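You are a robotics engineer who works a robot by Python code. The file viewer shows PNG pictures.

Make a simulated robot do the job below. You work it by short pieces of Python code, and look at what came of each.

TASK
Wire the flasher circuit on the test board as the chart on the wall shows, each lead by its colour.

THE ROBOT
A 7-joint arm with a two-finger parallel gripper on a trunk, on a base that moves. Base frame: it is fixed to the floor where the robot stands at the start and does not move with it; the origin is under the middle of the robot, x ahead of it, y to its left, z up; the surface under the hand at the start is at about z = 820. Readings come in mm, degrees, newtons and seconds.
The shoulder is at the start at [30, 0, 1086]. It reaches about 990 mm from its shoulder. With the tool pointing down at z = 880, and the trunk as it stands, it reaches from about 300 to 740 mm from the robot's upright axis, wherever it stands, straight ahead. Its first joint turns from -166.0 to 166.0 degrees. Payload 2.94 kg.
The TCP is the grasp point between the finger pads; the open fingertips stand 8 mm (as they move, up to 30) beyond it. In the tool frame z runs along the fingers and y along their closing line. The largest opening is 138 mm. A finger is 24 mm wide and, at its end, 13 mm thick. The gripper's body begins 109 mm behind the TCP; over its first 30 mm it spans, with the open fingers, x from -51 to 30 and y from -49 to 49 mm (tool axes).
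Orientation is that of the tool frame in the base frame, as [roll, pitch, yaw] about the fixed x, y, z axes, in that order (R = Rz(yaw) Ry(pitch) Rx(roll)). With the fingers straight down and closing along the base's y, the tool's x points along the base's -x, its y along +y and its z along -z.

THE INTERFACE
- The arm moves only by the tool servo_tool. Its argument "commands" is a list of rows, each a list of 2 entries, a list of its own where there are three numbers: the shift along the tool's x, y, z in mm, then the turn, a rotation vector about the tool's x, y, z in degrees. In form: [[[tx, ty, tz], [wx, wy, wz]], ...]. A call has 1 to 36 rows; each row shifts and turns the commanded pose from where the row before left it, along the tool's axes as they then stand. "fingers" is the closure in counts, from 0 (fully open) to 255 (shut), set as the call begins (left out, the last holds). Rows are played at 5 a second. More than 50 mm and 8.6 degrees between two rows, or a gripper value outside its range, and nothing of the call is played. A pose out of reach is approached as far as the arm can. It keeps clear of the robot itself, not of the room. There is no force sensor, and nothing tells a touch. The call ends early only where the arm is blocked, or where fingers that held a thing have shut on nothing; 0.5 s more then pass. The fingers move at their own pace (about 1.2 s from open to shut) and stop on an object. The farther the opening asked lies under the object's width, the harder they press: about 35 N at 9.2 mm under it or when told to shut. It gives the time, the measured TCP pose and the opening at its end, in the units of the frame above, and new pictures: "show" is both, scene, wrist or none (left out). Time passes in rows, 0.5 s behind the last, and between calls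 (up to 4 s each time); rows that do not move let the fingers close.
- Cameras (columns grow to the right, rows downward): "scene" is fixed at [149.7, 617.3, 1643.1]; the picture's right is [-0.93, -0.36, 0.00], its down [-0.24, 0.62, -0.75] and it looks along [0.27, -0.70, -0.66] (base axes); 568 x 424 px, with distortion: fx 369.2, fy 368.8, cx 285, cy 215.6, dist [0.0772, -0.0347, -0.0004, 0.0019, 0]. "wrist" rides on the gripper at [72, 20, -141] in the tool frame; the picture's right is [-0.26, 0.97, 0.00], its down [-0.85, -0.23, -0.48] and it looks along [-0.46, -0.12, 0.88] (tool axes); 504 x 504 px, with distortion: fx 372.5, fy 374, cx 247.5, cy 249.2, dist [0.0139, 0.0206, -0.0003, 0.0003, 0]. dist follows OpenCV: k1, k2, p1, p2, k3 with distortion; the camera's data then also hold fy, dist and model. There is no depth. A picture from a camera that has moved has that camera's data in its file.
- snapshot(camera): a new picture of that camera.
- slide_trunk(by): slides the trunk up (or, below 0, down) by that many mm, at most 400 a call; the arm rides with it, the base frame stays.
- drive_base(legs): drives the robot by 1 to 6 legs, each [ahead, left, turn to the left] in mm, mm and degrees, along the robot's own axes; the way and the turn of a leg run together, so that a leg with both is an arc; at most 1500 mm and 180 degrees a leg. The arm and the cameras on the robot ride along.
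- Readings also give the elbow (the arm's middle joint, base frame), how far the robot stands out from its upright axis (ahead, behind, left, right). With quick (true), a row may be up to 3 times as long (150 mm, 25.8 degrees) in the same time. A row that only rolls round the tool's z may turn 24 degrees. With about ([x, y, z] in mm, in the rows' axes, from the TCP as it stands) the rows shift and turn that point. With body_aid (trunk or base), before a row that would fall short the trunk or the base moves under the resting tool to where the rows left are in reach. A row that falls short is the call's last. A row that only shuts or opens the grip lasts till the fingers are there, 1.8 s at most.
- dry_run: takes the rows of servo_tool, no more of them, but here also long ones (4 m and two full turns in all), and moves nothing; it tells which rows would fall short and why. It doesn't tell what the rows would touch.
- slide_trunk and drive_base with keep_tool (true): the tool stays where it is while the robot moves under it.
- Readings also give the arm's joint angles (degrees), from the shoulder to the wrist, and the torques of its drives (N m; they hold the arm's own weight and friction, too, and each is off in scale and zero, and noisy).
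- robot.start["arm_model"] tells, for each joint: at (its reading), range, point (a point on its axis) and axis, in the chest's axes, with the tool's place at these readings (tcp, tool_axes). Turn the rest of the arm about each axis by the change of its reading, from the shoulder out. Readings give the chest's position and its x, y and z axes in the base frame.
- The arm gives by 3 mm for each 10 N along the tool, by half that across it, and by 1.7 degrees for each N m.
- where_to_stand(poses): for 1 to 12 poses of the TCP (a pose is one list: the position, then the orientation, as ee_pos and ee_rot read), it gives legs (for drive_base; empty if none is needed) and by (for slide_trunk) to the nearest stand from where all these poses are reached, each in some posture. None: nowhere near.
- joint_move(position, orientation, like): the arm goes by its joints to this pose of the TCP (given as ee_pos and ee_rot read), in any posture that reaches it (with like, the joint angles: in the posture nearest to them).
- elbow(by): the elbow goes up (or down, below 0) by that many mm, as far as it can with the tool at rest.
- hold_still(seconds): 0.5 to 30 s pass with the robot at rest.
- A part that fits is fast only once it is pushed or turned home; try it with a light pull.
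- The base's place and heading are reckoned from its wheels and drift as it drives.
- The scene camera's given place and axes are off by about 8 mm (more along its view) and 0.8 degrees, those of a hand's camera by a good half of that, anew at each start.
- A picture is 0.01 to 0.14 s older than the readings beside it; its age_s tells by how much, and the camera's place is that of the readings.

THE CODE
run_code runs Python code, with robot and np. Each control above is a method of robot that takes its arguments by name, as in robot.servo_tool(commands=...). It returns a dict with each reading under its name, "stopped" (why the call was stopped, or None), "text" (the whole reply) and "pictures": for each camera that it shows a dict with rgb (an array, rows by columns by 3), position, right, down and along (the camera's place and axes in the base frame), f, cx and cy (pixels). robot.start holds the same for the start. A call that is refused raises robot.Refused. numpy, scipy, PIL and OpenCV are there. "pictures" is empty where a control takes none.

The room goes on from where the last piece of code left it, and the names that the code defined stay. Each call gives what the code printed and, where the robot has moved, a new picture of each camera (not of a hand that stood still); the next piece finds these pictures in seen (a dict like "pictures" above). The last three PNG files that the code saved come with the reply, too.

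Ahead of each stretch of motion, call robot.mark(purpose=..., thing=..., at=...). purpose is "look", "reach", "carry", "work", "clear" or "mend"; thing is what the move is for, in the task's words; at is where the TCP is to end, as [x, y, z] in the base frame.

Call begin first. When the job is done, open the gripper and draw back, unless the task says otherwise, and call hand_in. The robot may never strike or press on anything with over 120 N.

Request:
begin()

```text
The code runs in /workdir/runs/start0.
time_s: 0.0
ee_pos: [386.9, -193.2, 1060.3]
ee_rot: [180.0, 0.0, 179.9]
width: 138.0
joint angles: [19.2, 6.0, -9.8, 107.6, 1.1, 66.5, -29.4]
joint torques: [1.14, -11.98, 0.81, -6.01, 0.07, 0.21, -0.11]
elbow: [92.4, -29.9, 1441.7]
trunk travel left (down, up): [-306.0, 148.0]
robot x, y, heading: [1.9, -1.8, 0.1]
stands out: [438.0, 283.0, 283.0, 286.0]
chest position: [0.3, -0.2, 1086.3]
chest axes: [[1.0, 0.0, 0.0], [0.0, 1.0, 0.0], [0.0, 0.0, 1.0]]
at 0 s; pictures: scene, wrist
```

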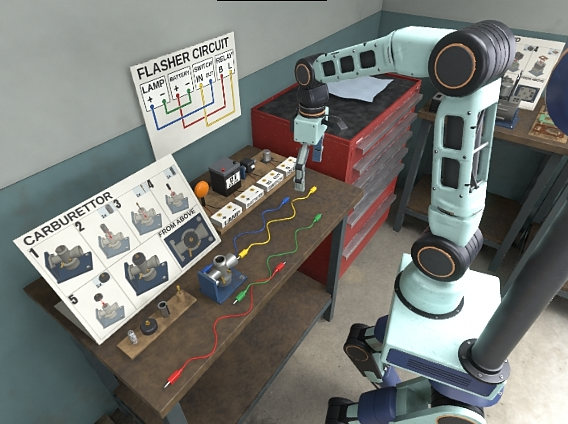

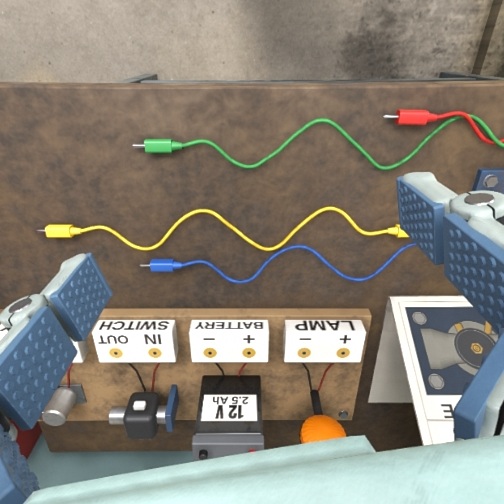

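```python
from PIL import Image
import cv2
s=robot.start
print(s.keys())
for k,v in s['pictures'].items():
    print(k,{a:b for a,b in v.items() if a!='rgb'})
print(s['arm_model'])
def crop(img,box,scale,name):
    im=Image.fromarray(img).crop(box); im=im.resize((im.width*scale,im.height*scale),Image.BICUBIC); im.save(name)
sc=s['pictures']['scene']['rgb']
crop(sc,(120,25,250,165),7,'a.png')
crop(sc,(150,130,350,400),4,'b.png')
crop(s['pictures']['wrist']['rgb'],(0,0,504,504),2,'c.png')
```

```text
dict_keys(['stopped', 'text', 'time_s', 'ee_pos', 'ee_rot', 'width', 'joint angles', 'joint torques', 'elbow', 'trunk travel left (down, up)', 'robot x, y, heading', 'stands out', 'chest position', 'chest axes', 'pictures', 'arm_model'])
scene {'position': array([ 149.7,  617.3, 1643.1]), 'right': array([-0.9322, -0.362 ,  0.    ]), 'down': array([-0.2396,  0.617 , -0.7496]), 'along': array([ 0.2713, -0.6987, -0.6619]), 'f': 369.2, 'cx': 285.0, 'cy': 215.6, 'fy': 368.8, 'dist': array([ 0.0772, -0.0347, -0.0004,  0.0019,  0.    ]), 'model': 'radial', 'age_s': 0.033}
wrist {'position': array([ 315.8, -173.4, 1201.8]), 'right': array([ 2.610e-01,  9.654e-01, -4.000e-04]), 'down': array([ 0.8487, -0.2292,  0.4768]), 'along': array([ 0.4601, -0.1247, -0.8791]), 'f': 372.5, 'cx': 247.5, 'cy': 249.2, 'fy': 374.0, 'dist': array([ 0.0139,  0.0206, -0.0003,  0.0003,  0.    ]), 'model': 'radial', 'age_s': 0.026}
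{'at': [19.22, 6.02, -9.82, 107.55, 1.12, 66.52, -29.44], 'range': [[-164.0, 164.0], [-84.0, 118.0], [-147.0, 147.0], [2.0, 147.0], [-164.0, 164.0], [-115.0, 115.0], [-172.0, 172.0]], 'point': [[30.0, 0.0, -140.0], [30.0, 0.0, 0.0], [40.7, -3.7, 107.4], [95.4, -29.0, 354.5], [197.0, -85.6, 341.2], [387.1, -192.9, 246.4], [387.1, -192.9, 176.4]], 'axis': [[0.0, 0.0, -1.0], [0.3293, 0.9442, 0.0], [0.099, -0.0345, 0.9945], [0.4846, 0.8745, -0.0179], [0.7988, -0.4508, -0.3984], [0.4915, 0.8709, 0.0], [0.0, 0.0, -1.0]], 'slides': [False, False, False, False, False, False, False], 'tcp': [387.1, -192.9, -25.6], 'tool_axes': [[-1.0, 0.0, 0.0], [0.0, 1.0, 0.0], [0.0, 0.0, -1.0]]}
at 0 s; pictures: a.png, b.png, c.png
```

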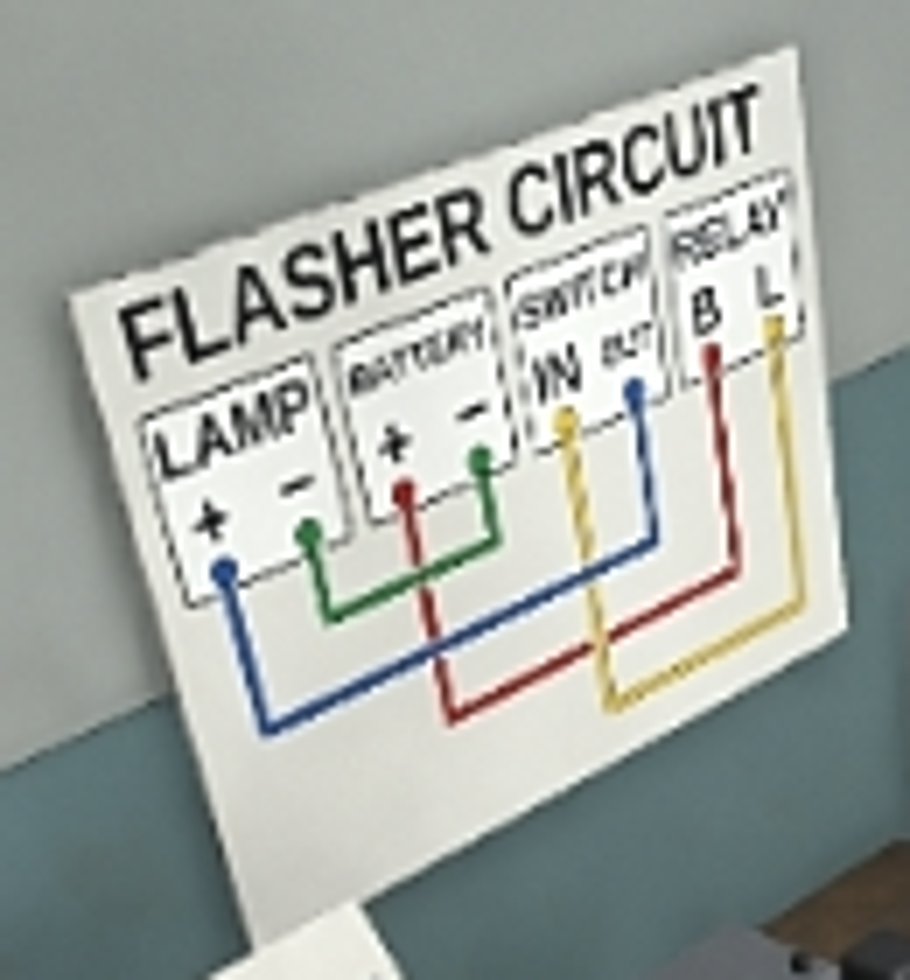

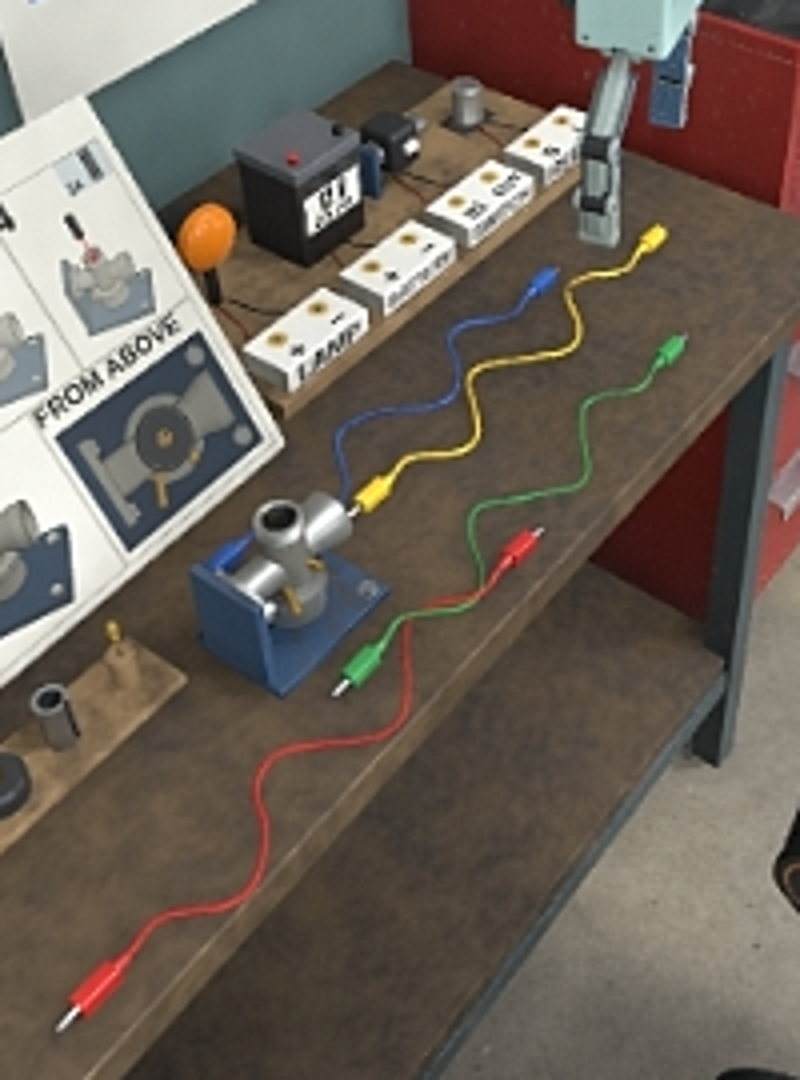

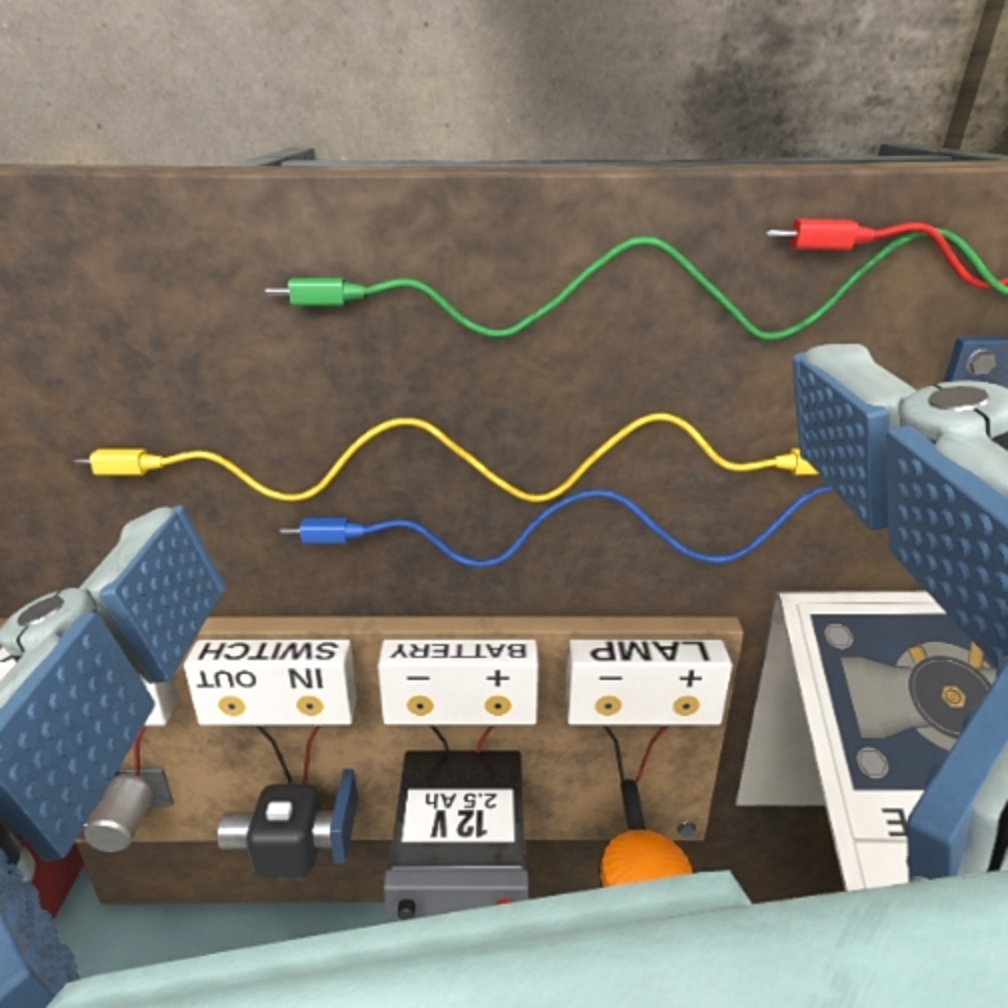

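```python
from scipy.spatial.transform import Rotation as Rot
np.set_printoptions(precision=1,suppress=True,linewidth=150)
def Kof(c): return np.array([[c['f'],0,c['cx']],[0,c['fy'],c['cy']],[0,0,1.]])
def Rc(c):
    R=np.array([c['right'],c['down'],c['along']]).T
    u,_,vt=np.linalg.svd(R); return u@vt
def ray(c,px):
    p=cv2.undistortPoints(np.array([[px]],float),Kof(c),np.array(c['dist']))[0,0]
    d=Rc(c)@np.array([p[0],p[1],1]); return np.array(c['position'],float),d/np.linalg.norm(d)
def onz(c,px,z):
    o,d=ray(c,px); return o+d*(z-o[2])/d[2]
def proj(c,P):
    P=np.atleast_2d(P).astype(float); q=(P-c['position'])@Rc(c)
    return cv2.projectPoints(q,np.zeros(3),np.zeros(3),Kof(c),np.array(c['dist']))[0][:,0]
def tri(obs):
    A=np.zeros((3,3));b=np.zeros(3);rs=[]
    for c,px in obs:
        o,d=ray(c,px);M=np.eye(3)-np.outer(d,d);A+=M;b+=M@o;rs.append((o,M))
    P=np.linalg.solve(A,b); return P,[round(float(np.linalg.norm(M@(P-o))),1) for o,M in rs]
S0=s['pictures']['scene'];W0=s['pictures']['wrist']
def sb(x,y): return (150+(x+.5)/4-.5,130+(y+.5)/4-.5)
def wc(x,y): return ((x+.5)/2-.5,(y+.5)/2-.5)
pts={'L+':(sb(279,339),wc(685,706)),'L-':(sb(318,308),wc(608,706)),'B+':(sb(372,267),wc(498,706)),'B-':(sb(409,239),wc(420,706)),
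'IN':(sb(457,202),wc(310,706)),'OUT':(sb(490,177),wc(232,706)),'g1':(sb(672,349),wc(315,291)),'y1':(sb(654,238),wc(117,462)),'b1':(sb(544,280),wc(323,530)),'r1':(sb(522,546),wc(826,234))}
for k,(a,b) in pts.items():
    print(k,*tri([(S0,a),(W0,b)]),onz(W0,b,827),onz(S0,a,827))
for k,a in {'y2':sb(374,494),'g2':sb(364,666),'r2':sb(97,987),'b2':sb(228,555)}.items(): print(k,onz(S0,a,827))
```

```text
L+ [ 674.5 -146.8  850.6] [0.9, 0.9] [ 697.3 -144.9  827. ] [ 691.2 -170.5  827. ]
L- [ 663.6 -193.8  849.6] [1.3, 1.3] [ 684.  -194.8  827. ] [ 679.8 -218.2  827. ]
B+ [ 647.1 -261.5  847.8] [1.3, 1.3] [ 664.8 -266.2  827. ] [ 661.7 -285.9  827. ]
B- [ 634.5 -309.7  847.4] [1.3, 1.3] [ 651.1 -316.8  827. ] [ 648.4 -334.9  827. ]
IN [ 618.6 -378.9  844.8] [1.5, 1.5] [ 631.7 -388.1  827. ] [ 630.7 -402.8  827. ]
OUT [ 606.4 -427.8  843.6] [1.5, 1.5] [ 617.9 -438.4  827. ] [ 617.6 -451.4  827. ]
g1 [ 379.6 -283.9  821.2] [2.9, 2.9] [ 375.7 -282.6  827. ] [ 380.9 -277.5  827. ]
y1 [ 442.8 -432.7  813.6] [3.5, 3.5] [ 434.8 -423.4  827. ] [ 441.7 -416.7  827. ]
b1 [ 514.5 -334.8  816.1] [3.0, 3.0] [ 505.6 -329.4  827. ] [ 512.9 -324.1  827. ]
r1 [417.1 -35.6 823.9] [1.4, 1.4] [414.9 -37.  827. ] [417.5 -33.4 827. ]
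y2 [539.6 -40.6 827. ]
g2 [477.1 101.7 827. ]
r2 [519. 346. 827.]
b2 [610.8  50.2 827. ]
at 0 s; pictures: none, as the robot has not moved
```

```python
def avgsnap(cam,n=6):
    ps=[robot.snapshot(camera=cam) for i in range(n)]
    c=dict(ps[-1]['pictures'][cam]); c['rgb']=np.mean([p['pictures'][cam]['rgb'].astype(float) for p in ps],0).round().astype(np.uint8)
    return c,ps[-1]
r=robot.snapshot(camera='wrist'); print(r['text']); print(np.abs(r['pictures']['wrist']['rgb'].astype(int)-W0['rgb']).mean())
crop(W0['rgb'],(374,85,504,185),8,'a.png')
crop(S0['rgb'],(190,235,295,320),10,'b.png')
crop(W0['rgb'],(20,120,200,290),6,'c.png')
```

```text
taken
2.5108588960275466
at 0 s; pictures: a.png, b.png, c.png
```

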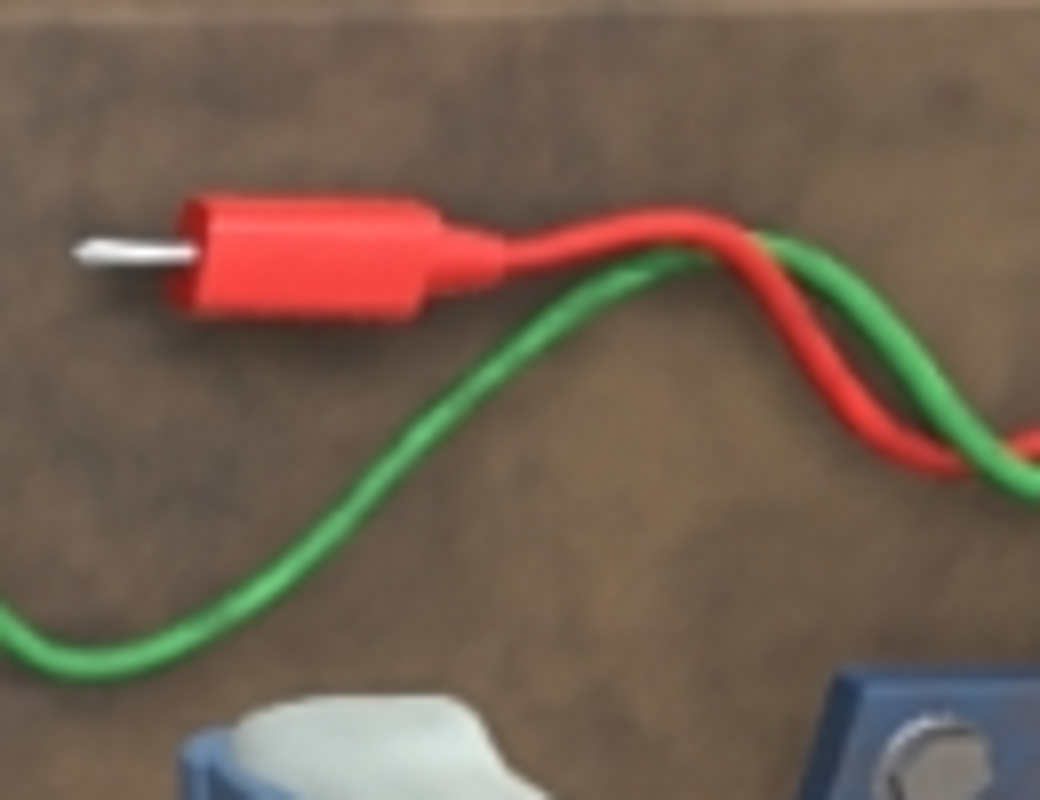

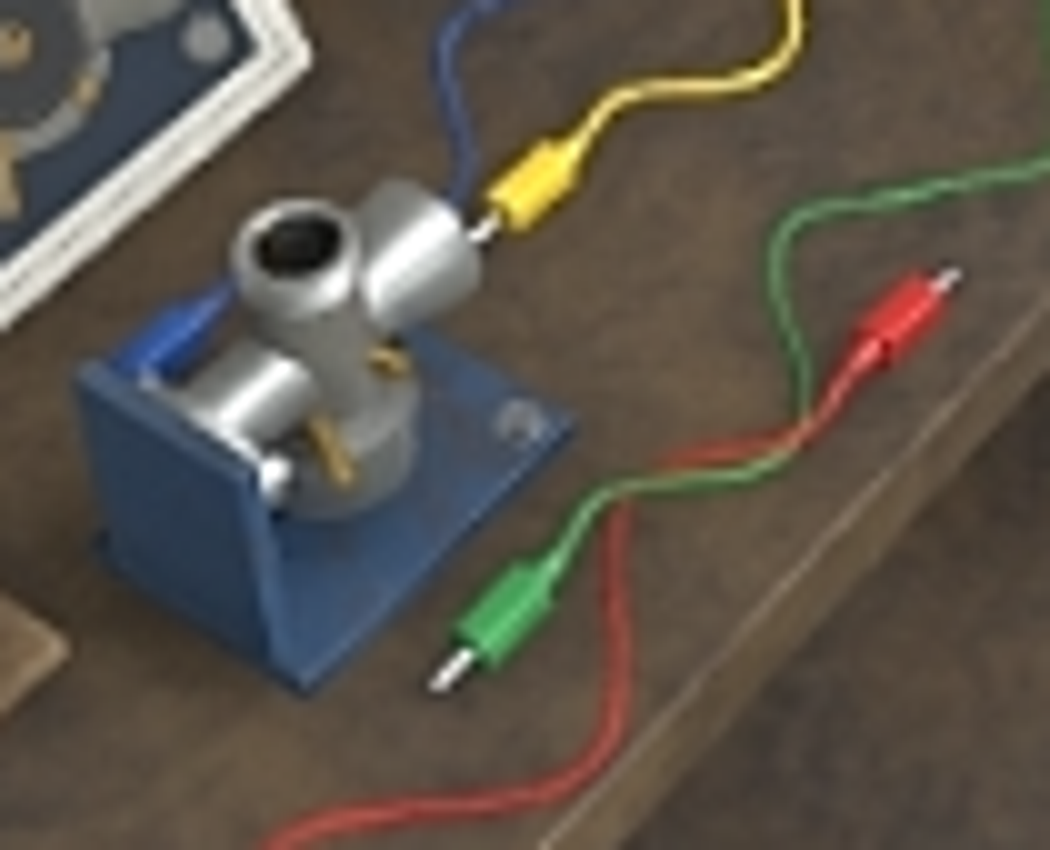

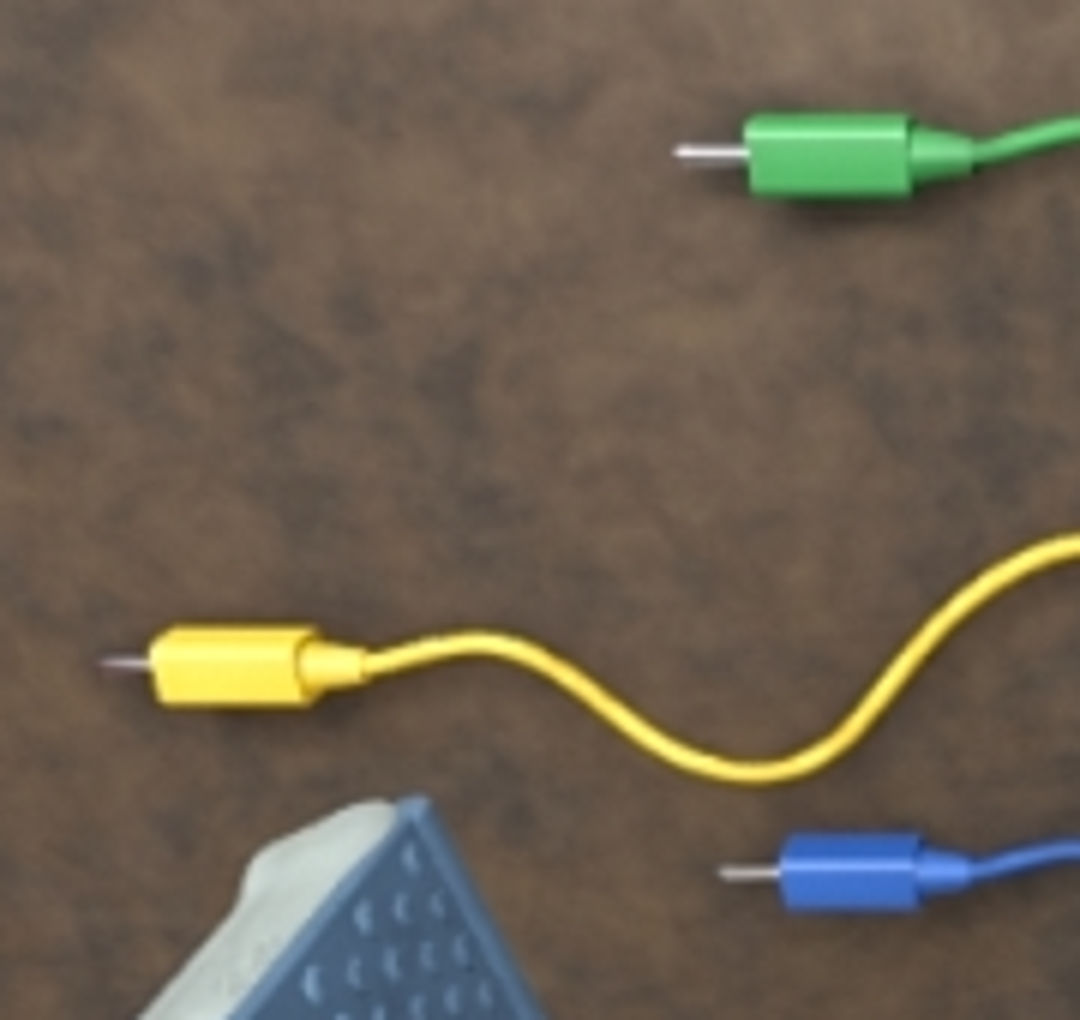

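```python
from PIL import ImageDraw
ang=np.radians(14.3)
u=np.array([np.sin(ang),np.cos(ang),0]); d=np.array([np.cos(ang),-np.sin(ang),0]); Z=np.array([0,0,1.])
def T(D,U,z): return D*d+U*u+z*Z
def DU(p): p=np.array(p); return np.array([p@d,p@u,p[...,2]]).T
def topmap(c,z,name,U0=520,U1=-480,D0=760,D1=340,sc=1.5):
    Us=np.arange(U0,U1,-1/sc);Ds=np.arange(D0,D1,-1/sc)
    UU,DD=np.meshgrid(Us,Ds);P=DD.reshape(-1,1)*d+UU.reshape(-1,1)*u+z*Z
    m=proj(c,P).reshape(*UU.shape,2).astype(np.float32)
    im=Image.fromarray(cv2.remap(c['rgb'],m[...,0],m[...,1],cv2.INTER_CUBIC));dr=ImageDraw.Draw(im,'RGBA')
    for U in range(-600,600,50): x=(U0-U)*sc;dr.line([x,0,x,im.height],fill=(255,255,255,50));dr.text((x+2,2),str(U),fill=(0,255,255,255))
    for D in range(300,900,50): y=(D0-D)*sc;dr.line([0,y,im.width,y],fill=(255,255,255,50));dr.text((2,y),str(D),fill=(0,255,255,255))
    im.save(name)
S0,_=avgsnap('scene');W0,_=avgsnap('wrist')
topmap(S0,822,'a.png');topmap(W0,822,'b.png')
def Rgrasp(a,th=45):
    t=np.radians(th);a=np.array(a,float);a/=np.linalg.norm(a)
    z=a*np.sin(t)-Z*np.cos(t);x=a*np.cos(t)+Z*np.sin(t);return np.array([x,np.cross(z,x),z]).T
def Rins(f,th=45):
    t=np.radians(th);f=np.array(f,float);f/=np.linalg.norm(f)
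    z=f*np.cos(t)-Z*np.sin(t);x=-f*np.sin(t)-Z*np.cos(t);return np.array([x,np.cross(z,x),z]).T
def rpy(R): return Rot.from_matrix(R).as_euler('xyz',degrees=True)
def Rof(e): return Rot.from_euler('xyz',e,degrees=True).as_matrix()
def pose6(tip,R): return [float(v) for v in list(tip-22*R[:,2])+list(rpy(R))]
P={'g2':pose6(T(440,211,828),Rgrasp(u)),'g1':pose6(T(436,-187,828),Rgrasp(-u)),'y2':pose6(T(534,87,828),Rgrasp(u)),'y1':pose6(T(532,-316,828),Rgrasp(-u)),
'r1':pose6(T(414,63,828),Rgrasp(-u)),'r2':pose6(T(423,458,828),Rgrasp(u)),'b1':pose6(T(579,-204,828),Rgrasp(-u)),'b2':pose6(T(582,192,828),Rgrasp(u)),
'L+':pose6(T(690,16,865),Rins(d)),'RL':pose6(T(690,-393,865),Rins(d))}
for k,v in P.items(): print(k,np.array(v),robot.where_to_stand(poses=[v])['text'])
```

```text
g2 [ 474.6   80.7  843.6 -180.   -45.    75.7] legs: []
by: 0.0
g1 [ 380.1 -273.8  843.6 -180.   -45.  -104.3] legs: []
by: 0.0
y2 [ 535.1  -62.7  843.6 -180.   -45.    75.7] legs: []
by: 0.0
y1 [ 441.3 -422.5  843.6 -180.   -45.  -104.3] legs: []
by: 0.0
r1 [ 420.6  -26.1  843.6 -180.   -45.  -104.3] legs: []
by: 0.0
r2 [ 519.2  324.3  843.6 -180.   -45.    75.7] legs: []
by: 0.0
b1 [ 514.5 -325.6  843.6 -180.   -45.  -104.3] legs: []
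by: 0.0
b2 [ 607.5   27.2  843.6 -180.   -45.    75.7] legs: []
by: 0.0
L+ [ 657.5 -151.1  880.6  180.    45.   165.7] legs: []
by: 0.0
RL [ 556.5 -547.4  880.6  180.    45.   165.7] legs: [[0.0, -75.0, 0.0]]
by: 0.0
at 0 s; pictures: scene, wrist, a.png, b.png
```

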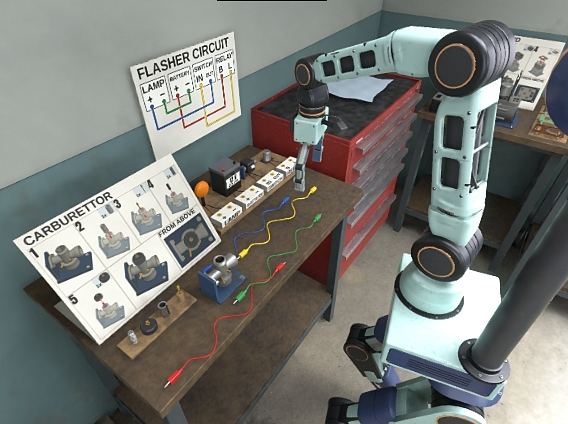

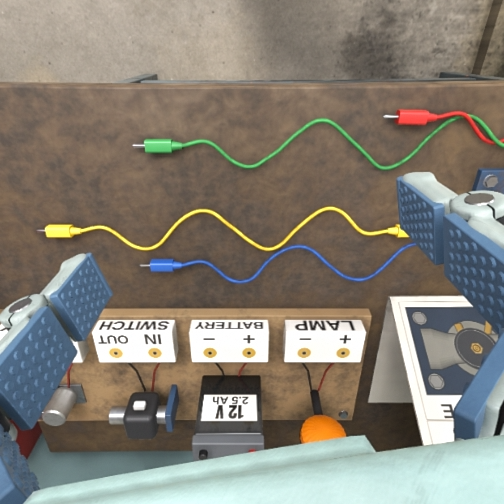

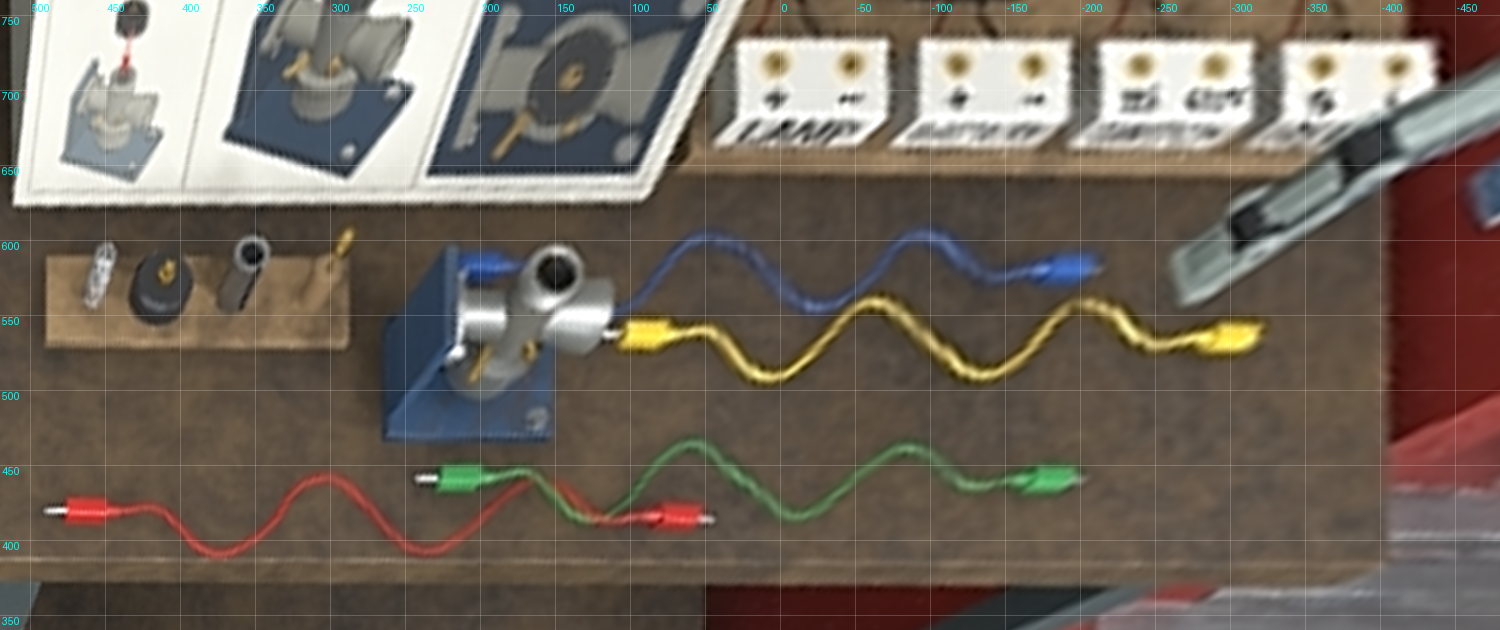

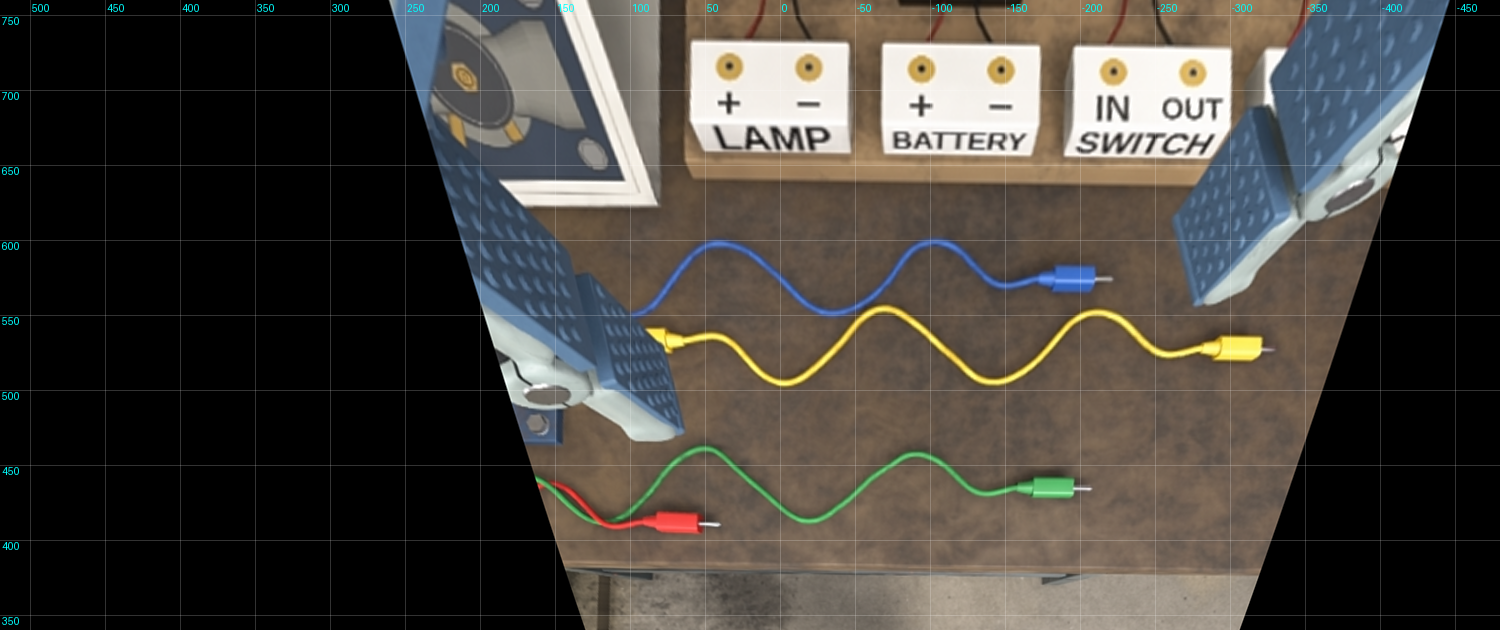

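```python
from scipy.optimize import least_squares
am=s['arm_model'];q0=np.array(am['at']);rng=np.array(am['range'])
def fk(q,chest=np.array([0.3,-0.2,1086.3])):
    R=np.eye(3);t=np.zeros(3);pts=[];axs=[]
    for i in range(7):
        a=np.array(am['axis'][i]);a=a/np.linalg.norm(a);p=np.array(am['point'][i])
        pts.append(R@p+t+chest);axs.append(R@a)
        Ri=Rot.from_rotvec(a*np.radians(q[i]-q0[i])).as_matrix()
        t=t+R@(p-Ri@p);R=R@Ri
    return R@np.array(am['tcp'])+t+chest,R@np.array(am['tool_axes']).T,np.array(pts),np.array(axs)
def ik(p,R,dz,qi):
    ch=np.array([0.3,-0.2,1086.3+dz])
    def f(q):
        pp,RR,_,_=fk(q,ch);return np.r_[pp-p,300*Rot.from_matrix(RR@R.T).as_rotvec(),0.02*q[2]]
    r=least_squares(f,qi,bounds=(rng[:,0],rng[:,1]));return r.x,np.abs(r.fun[:6]).max()
for dz in (0,-150,-280):
    print(dz)
    for k,v in P.items():
        q,e=ik(np.array(v[:3]),Rof(v[3:]),dz,q0);print('  ',k,q,round(e,2))
def rows_between(p0,R0,p1,R1):
    return [[float(x) for x in R0.T@(p1-p0)],[float(x) for x in Rot.from_matrix(R0.T@R1).as_rotvec(degrees=True)]]
p=np.array(s['ee_pos']);R=Rof(s['ee_rot']);rows=[]
for k in ['g2','L+','y1','RL']:
    v=P[k];rows.append(rows_between(p,R,np.array(v[:3]),Rof(v[3:])));p=np.array(v[:3]);R=Rof(v[3:])
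print(robot.dry_run(commands=rows)['text'])
```

```text
0
   g2 [ 14.9  38.1   0.  120.1  69.2  49.1  29.3] 0.0
   g1 [ 12.4  37.8  -0.  120.9 -68.5  49.4 -28.5] 0.0
   y2 [28.5 48.   0.  96.7 51.2 61.5 39.6] 0.0
   y1 [ 27.2  47.5  -0.   97.8 -68.5  47.8 -48.4] 0.0
   r1 [-20.1  42.8   0.  108.8 -40.3  64.4 -25.8] 0.0
   r2 [-17.4  42.4   0.  109.6  89.6  37.   41.6] 0.0
   b1 [ 14.6  51.2  -0.   89.6 -57.9  56.6 -49.2] 0.0
   b2 [16.7 51.6  0.  88.7 56.1 58.3 48.6] 0.0
   L+ [ 13.2  36.7   0.  112.2   3.3 -13.8  -2.4] 0.0
   RL [ 55.8  54.3   0.   75.1  65.9  30.9 -94.4] 0.0
-150
   g2 [ 14.9  18.3   0.  118.4  55.3  59.3  52.8] 0.0
   g1 [ 12.4  17.9  -0.  119.1 -54.7  59.9 -52. ] 0.0
   y2 [28.5 32.5 -0.  95.  45.8 73.  53.5] 0.0
   y1 [ 27.2  31.8  -0.   96.2 -56.3  56.  -68. ] 0.0
   r1 [-20.1  25.3   0.  107.1 -36.4  79.5 -38.2] 0.0
   r2 [-17.4  24.9   0.  107.9  66.1  41.2  71.6] 0.0
   b1 [ 14.6  36.5  -0.   87.9 -50.6  66.2 -64.4] 0.0
   b2 [16.7 37.  -0.  87.  49.5 68.2 63.1] 0.0
   L+ [ 13.2  20.2  -0.  108.   -6.5   6.9   7.3] 0.0
   RL [ 55.8  42.6   0.   70.4  46.5  40.2 -70.9] 0.0
-280
   g2 [ 14.9   7.5  -0.  108.5  47.9  72.3  70.6] 0.0
   g1 [ 12.4   7.    0.  109.2 -47.6  73.1 -69.6] 0.0
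   y2 [28.5 24.3 -0.  85.2 43.4 85.9 66.4] 0.0
   y1 [ 27.2  23.5   0.   86.4 -48.4  67.1 -84.3] 0.0
   r1 [-20.1  15.9   0.   97.5 -35.8  95.  -49.5] 0.0
   r2 [-17.4  15.3   0.   98.3  50.3  51.5  94.2] 0.0
   b1 [ 14.6  29.    0.   77.8 -46.3  78.  -78.2] 0.0
   b2 [16.7 29.6 -0.  76.8 45.8 80.1 76.6] 0.0
   L+ [13.2 12.3 -0.  96.1 -1.7 26.6  2.3] 0.0
   RL [ 55.8  38.9  -0.   55.4  35.1  54.5 -54.2] 0.0
every row is in reach
at 0 s; pictures: scene, wrist
```

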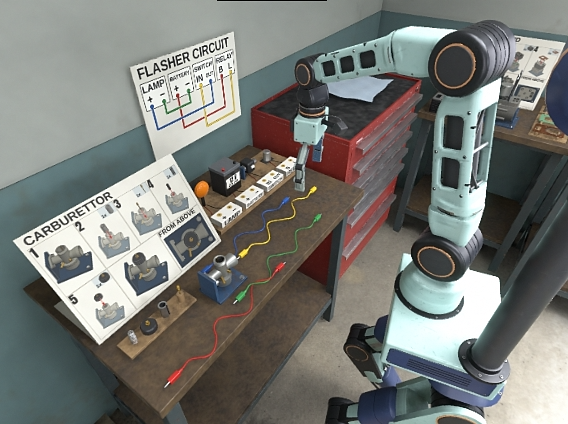

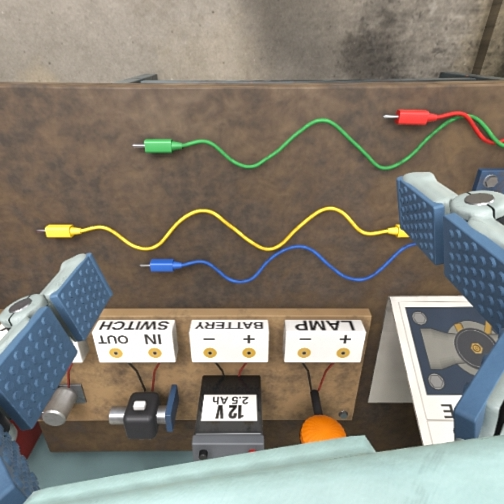

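```python
g=(255*(S0['rgb']/255.)**0.7).astype(np.uint8)
crop(g,(200,200,568,424),3,'a.png')
crop(g,(260,50,360,200),6,'b.png')
for px in [(330,321),(197,420),(362,372)]: print(DU(onz(S0,px,0)),onz(S0,px,0))
```

```text
[ 421.  -355.7    0. ] [ 320.1 -448.6    0. ]
[634.1 355.8   0. ] [702.3 188.1   0. ]
[ 174.7 -214.5    0. ] [ 116.3 -251.     0. ]
at 0 s; pictures: a.png, b.png
```

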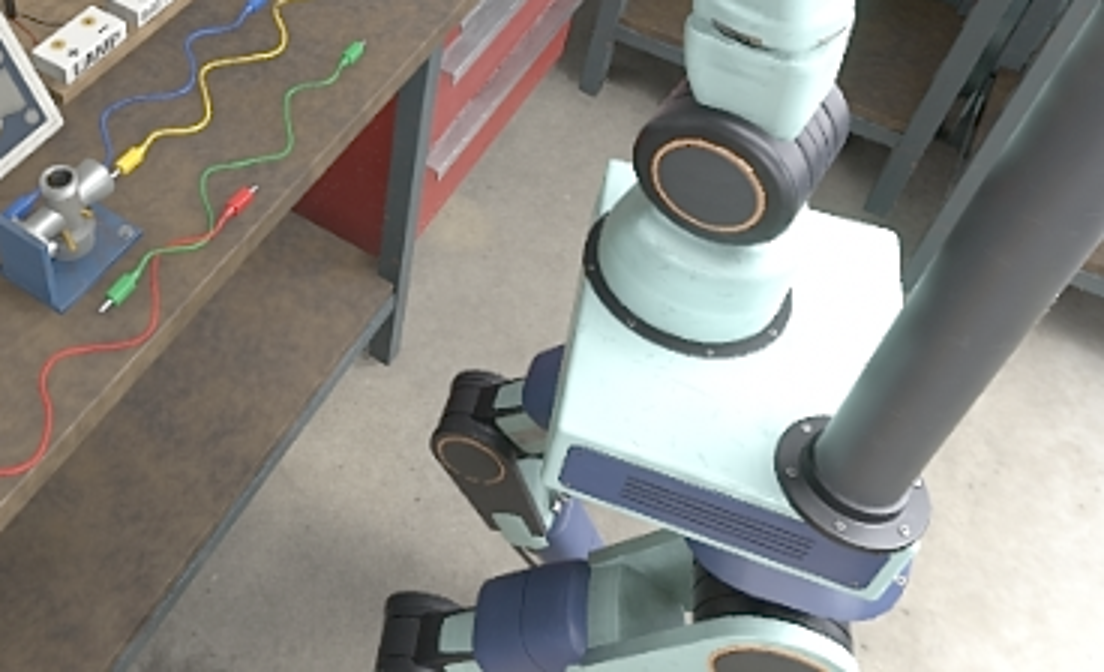

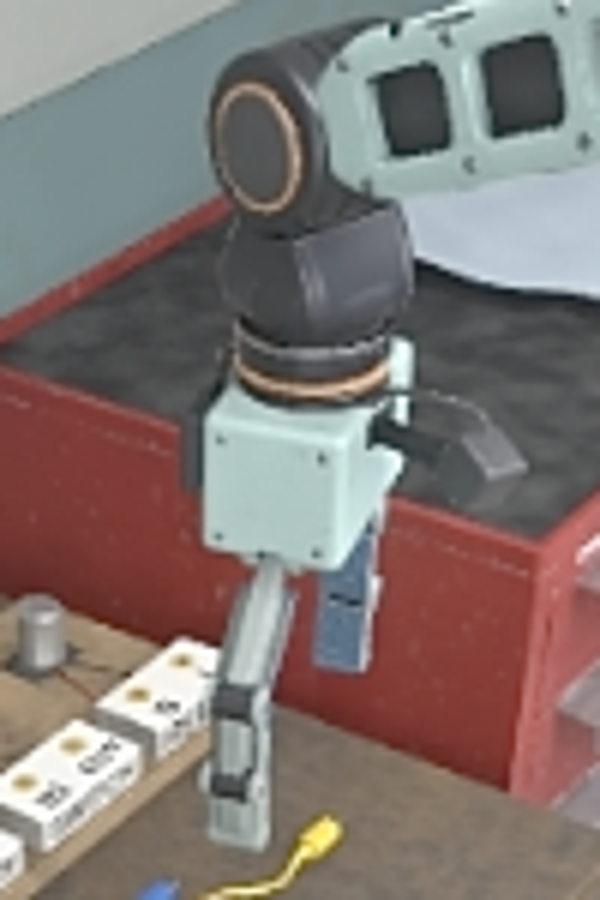

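```python
from scipy.spatial.transform import Slerp
from scipy.interpolate import PchipInterpolator
views=[dict(cam=W0,p=np.array(s['ee_pos']),R=Rof(s['ee_rot']),name='start',w=138.)]
st={'p':np.array(s['ee_pos']),'R':Rof(s['ee_rot'])}
def upd(r,name=None,show=True):
    st['p']=np.array(r['ee_pos'],float);st['R']=Rof(r['ee_rot']);st['r']=r
    if show: print(name,'t',r['time_s'],'pos',st['p'],'rot',np.array(r['ee_rot']),'w',r['width'],'stopped',r['stopped'],'\n   q',np.array(r['joint angles']),'tau',r['joint torques'],'chest',r['chest position'])
    if name:
        c,_=avgsnap('wrist',4);views.append(dict(cam=c,p=st['p'].copy(),R=st['R'].copy(),name=name,w=r['width'],r=r))
    return r
CORN=np.array([-12,0,29.5])
def plan(wps,ref=CORN,vmax=40,wmax=7.5,p0=None,R0=None):
    # wps: list of (position of ref point, R); one smooth path with eased ends
    p0=st['p'] if p0 is None else p0;R0=st['R'] if R0 is None else R0
    Ps=np.array([p0+R0@ref]+[w[0] for w in wps]);Rs=Rot.from_matrix([R0]+[w[1] for w in wps])
    L=[max(np.linalg.norm(Ps[i+1]-Ps[i])/vmax,np.degrees((Rs[i].inv()*Rs[i+1]).magnitude())/wmax,1e-3) for i in range(len(wps))]
    t=np.r_[0,np.cumsum(L)];f=PchipInterpolator(t,Ps);sl=Slerp(t,Rs)
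    n=int(np.ceil(t[-1]+0.8))
    while True:
        w=np.ones(n)
        if n>=3: w[0]=w[-1]=0.45
        ts=np.clip(np.cumsum(w)/w.sum()*t[-1],0,t[-1]);rows=[];p,R=p0,R0
        for x in ts:
            R1=sl(x).as_matrix();p1=f(x)-R1@ref;rows.append(rows_between(p,R,p1,R1));p,R=p1,R1
        if max(np.linalg.norm(r[0]) for r in rows)<49.5 and max(np.linalg.norm(r[1]) for r in rows)<8.5: return rows
        n+=1
def go(wps,name=None,fingers=None,ref=CORN,**k):
    rows=plan(wps,ref,**k);kw={} if fingers is None else {'fingers':int(fingers)}
    r=robot.servo_tool(commands=rows,**kw);upd(r,name)
    print('   rows',len(rows),'err',st['p']+st['R']@ref-wps[-1][0],np.round(Rot.from_matrix(st['R']@wps[-1][1].T).as_rotvec(degrees=True),2).tolist())
    return r
def tcp(p,R,ref=CORN): return [float(x) for x in p-R@ref]
robot.mark(purpose='reach',thing='green lead',at=tcp(T(439,206,822),Rgrasp(u)))
r=robot.slide_trunk(by=-250,keep_tool=True);print(r['text']);upd(r,'low')
Rm=Slerp([0,1],Rot.from_matrix([st['R'],Rgrasp(u)]))(0.5).as_matrix()
go([(T(432,30,990),Rm)],'mid1',fingers=203)
```

```text
time_s: 4.3
ee_pos: [387.0, -193.3, 1060.7]
ee_rot: [180.0, 0.0, 179.9]
width: 138.0
joint angles: [20.1, 8.3, -10.2, 63.2, 1.5, 108.6, -29.7]
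joint torques: [0.8, -12.76, 0.66, -5.74, 0.01, 0.13, -0.09]
elbow: [106.7, -35.2, 1186.2]
trunk travel left (down, up): [-56.0, 398.0]
robot x, y, heading: [1.9, -1.8, 0.1]
stands out: [438.0, 283.0, 283.0, 286.0]
chest position: [-0.8, 0.6, 836.7]
chest axes: [[1.0, 0.0, 0.0], [0.0, 1.0, 0.0], [0.0, 0.0, 1.0]]
low t 4.3 pos [ 387.  -193.3 1060.7] rot [180.    0.  179.9] w 138.0 stopped None 
   q [ 20.1   8.3 -10.2  63.2   1.5 108.6 -29.7] tau [0.8, -12.76, 0.66, -5.74, 0.01, 0.13, -0.09] chest [-0.8, 0.6, 836.7]
mid1 t 6.5 pos [ 422.   -80.1 1020.7] rot [168.  -22.  132.3] w 28.2 stopped None 
   q [ 36.5  14.2  15.8  66.8  18.1 112.6  34.4] tau [1.49, -14.42, 0.94, -5.66, 0.84, 0.46, -0.06] chest [0.1, -0.3, 835.7]
   rows 9 err [ 0.7  1.4 -0.5] [-0.04, -0.04, -0.06]
at 7 s; pictures: scene, wrist
```

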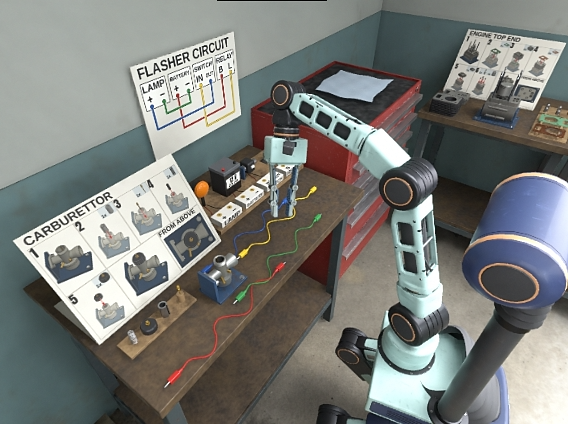

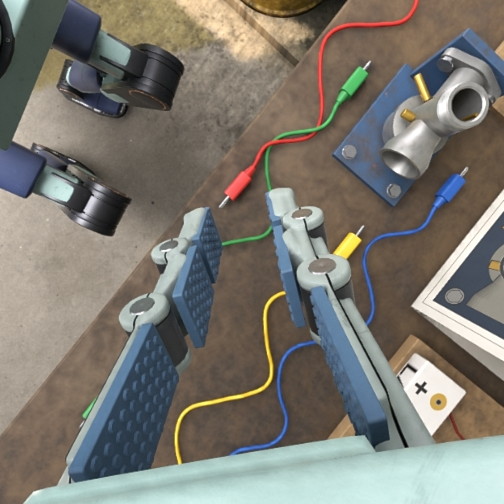

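```python
go([(T(428,170,895),Rgrasp(u))],'hov1')
crop(views[-2]['cam']['rgb'],(0,0,504,504),2,'a.png');crop(views[-1]['cam']['rgb'],(0,0,504,504),2,'b.png')
Sn,_=avgsnap('scene');crop(Sn['rgb'],(180,140,340,320),6,'c.png')
```

```text
hov1 t 8.8 pos [451.6  45.8 923.2] rot [-179.6  -45.    75.1] w 28.2 stopped None 
   q [ 33.2   3.8  13.4 104.4  44.5  81.1  73.9] tau [1.36, -10.44, 0.8, -6.71, 1.3, 0.57, -0.12] chest [0.2, -0.3, 835.7]
   rows 9 err [-2.1 -1.2 -1.1] [0.07, 0.27, -0.32]
at 9 s; pictures: scene, wrist, a.png, b.png, c.png
```

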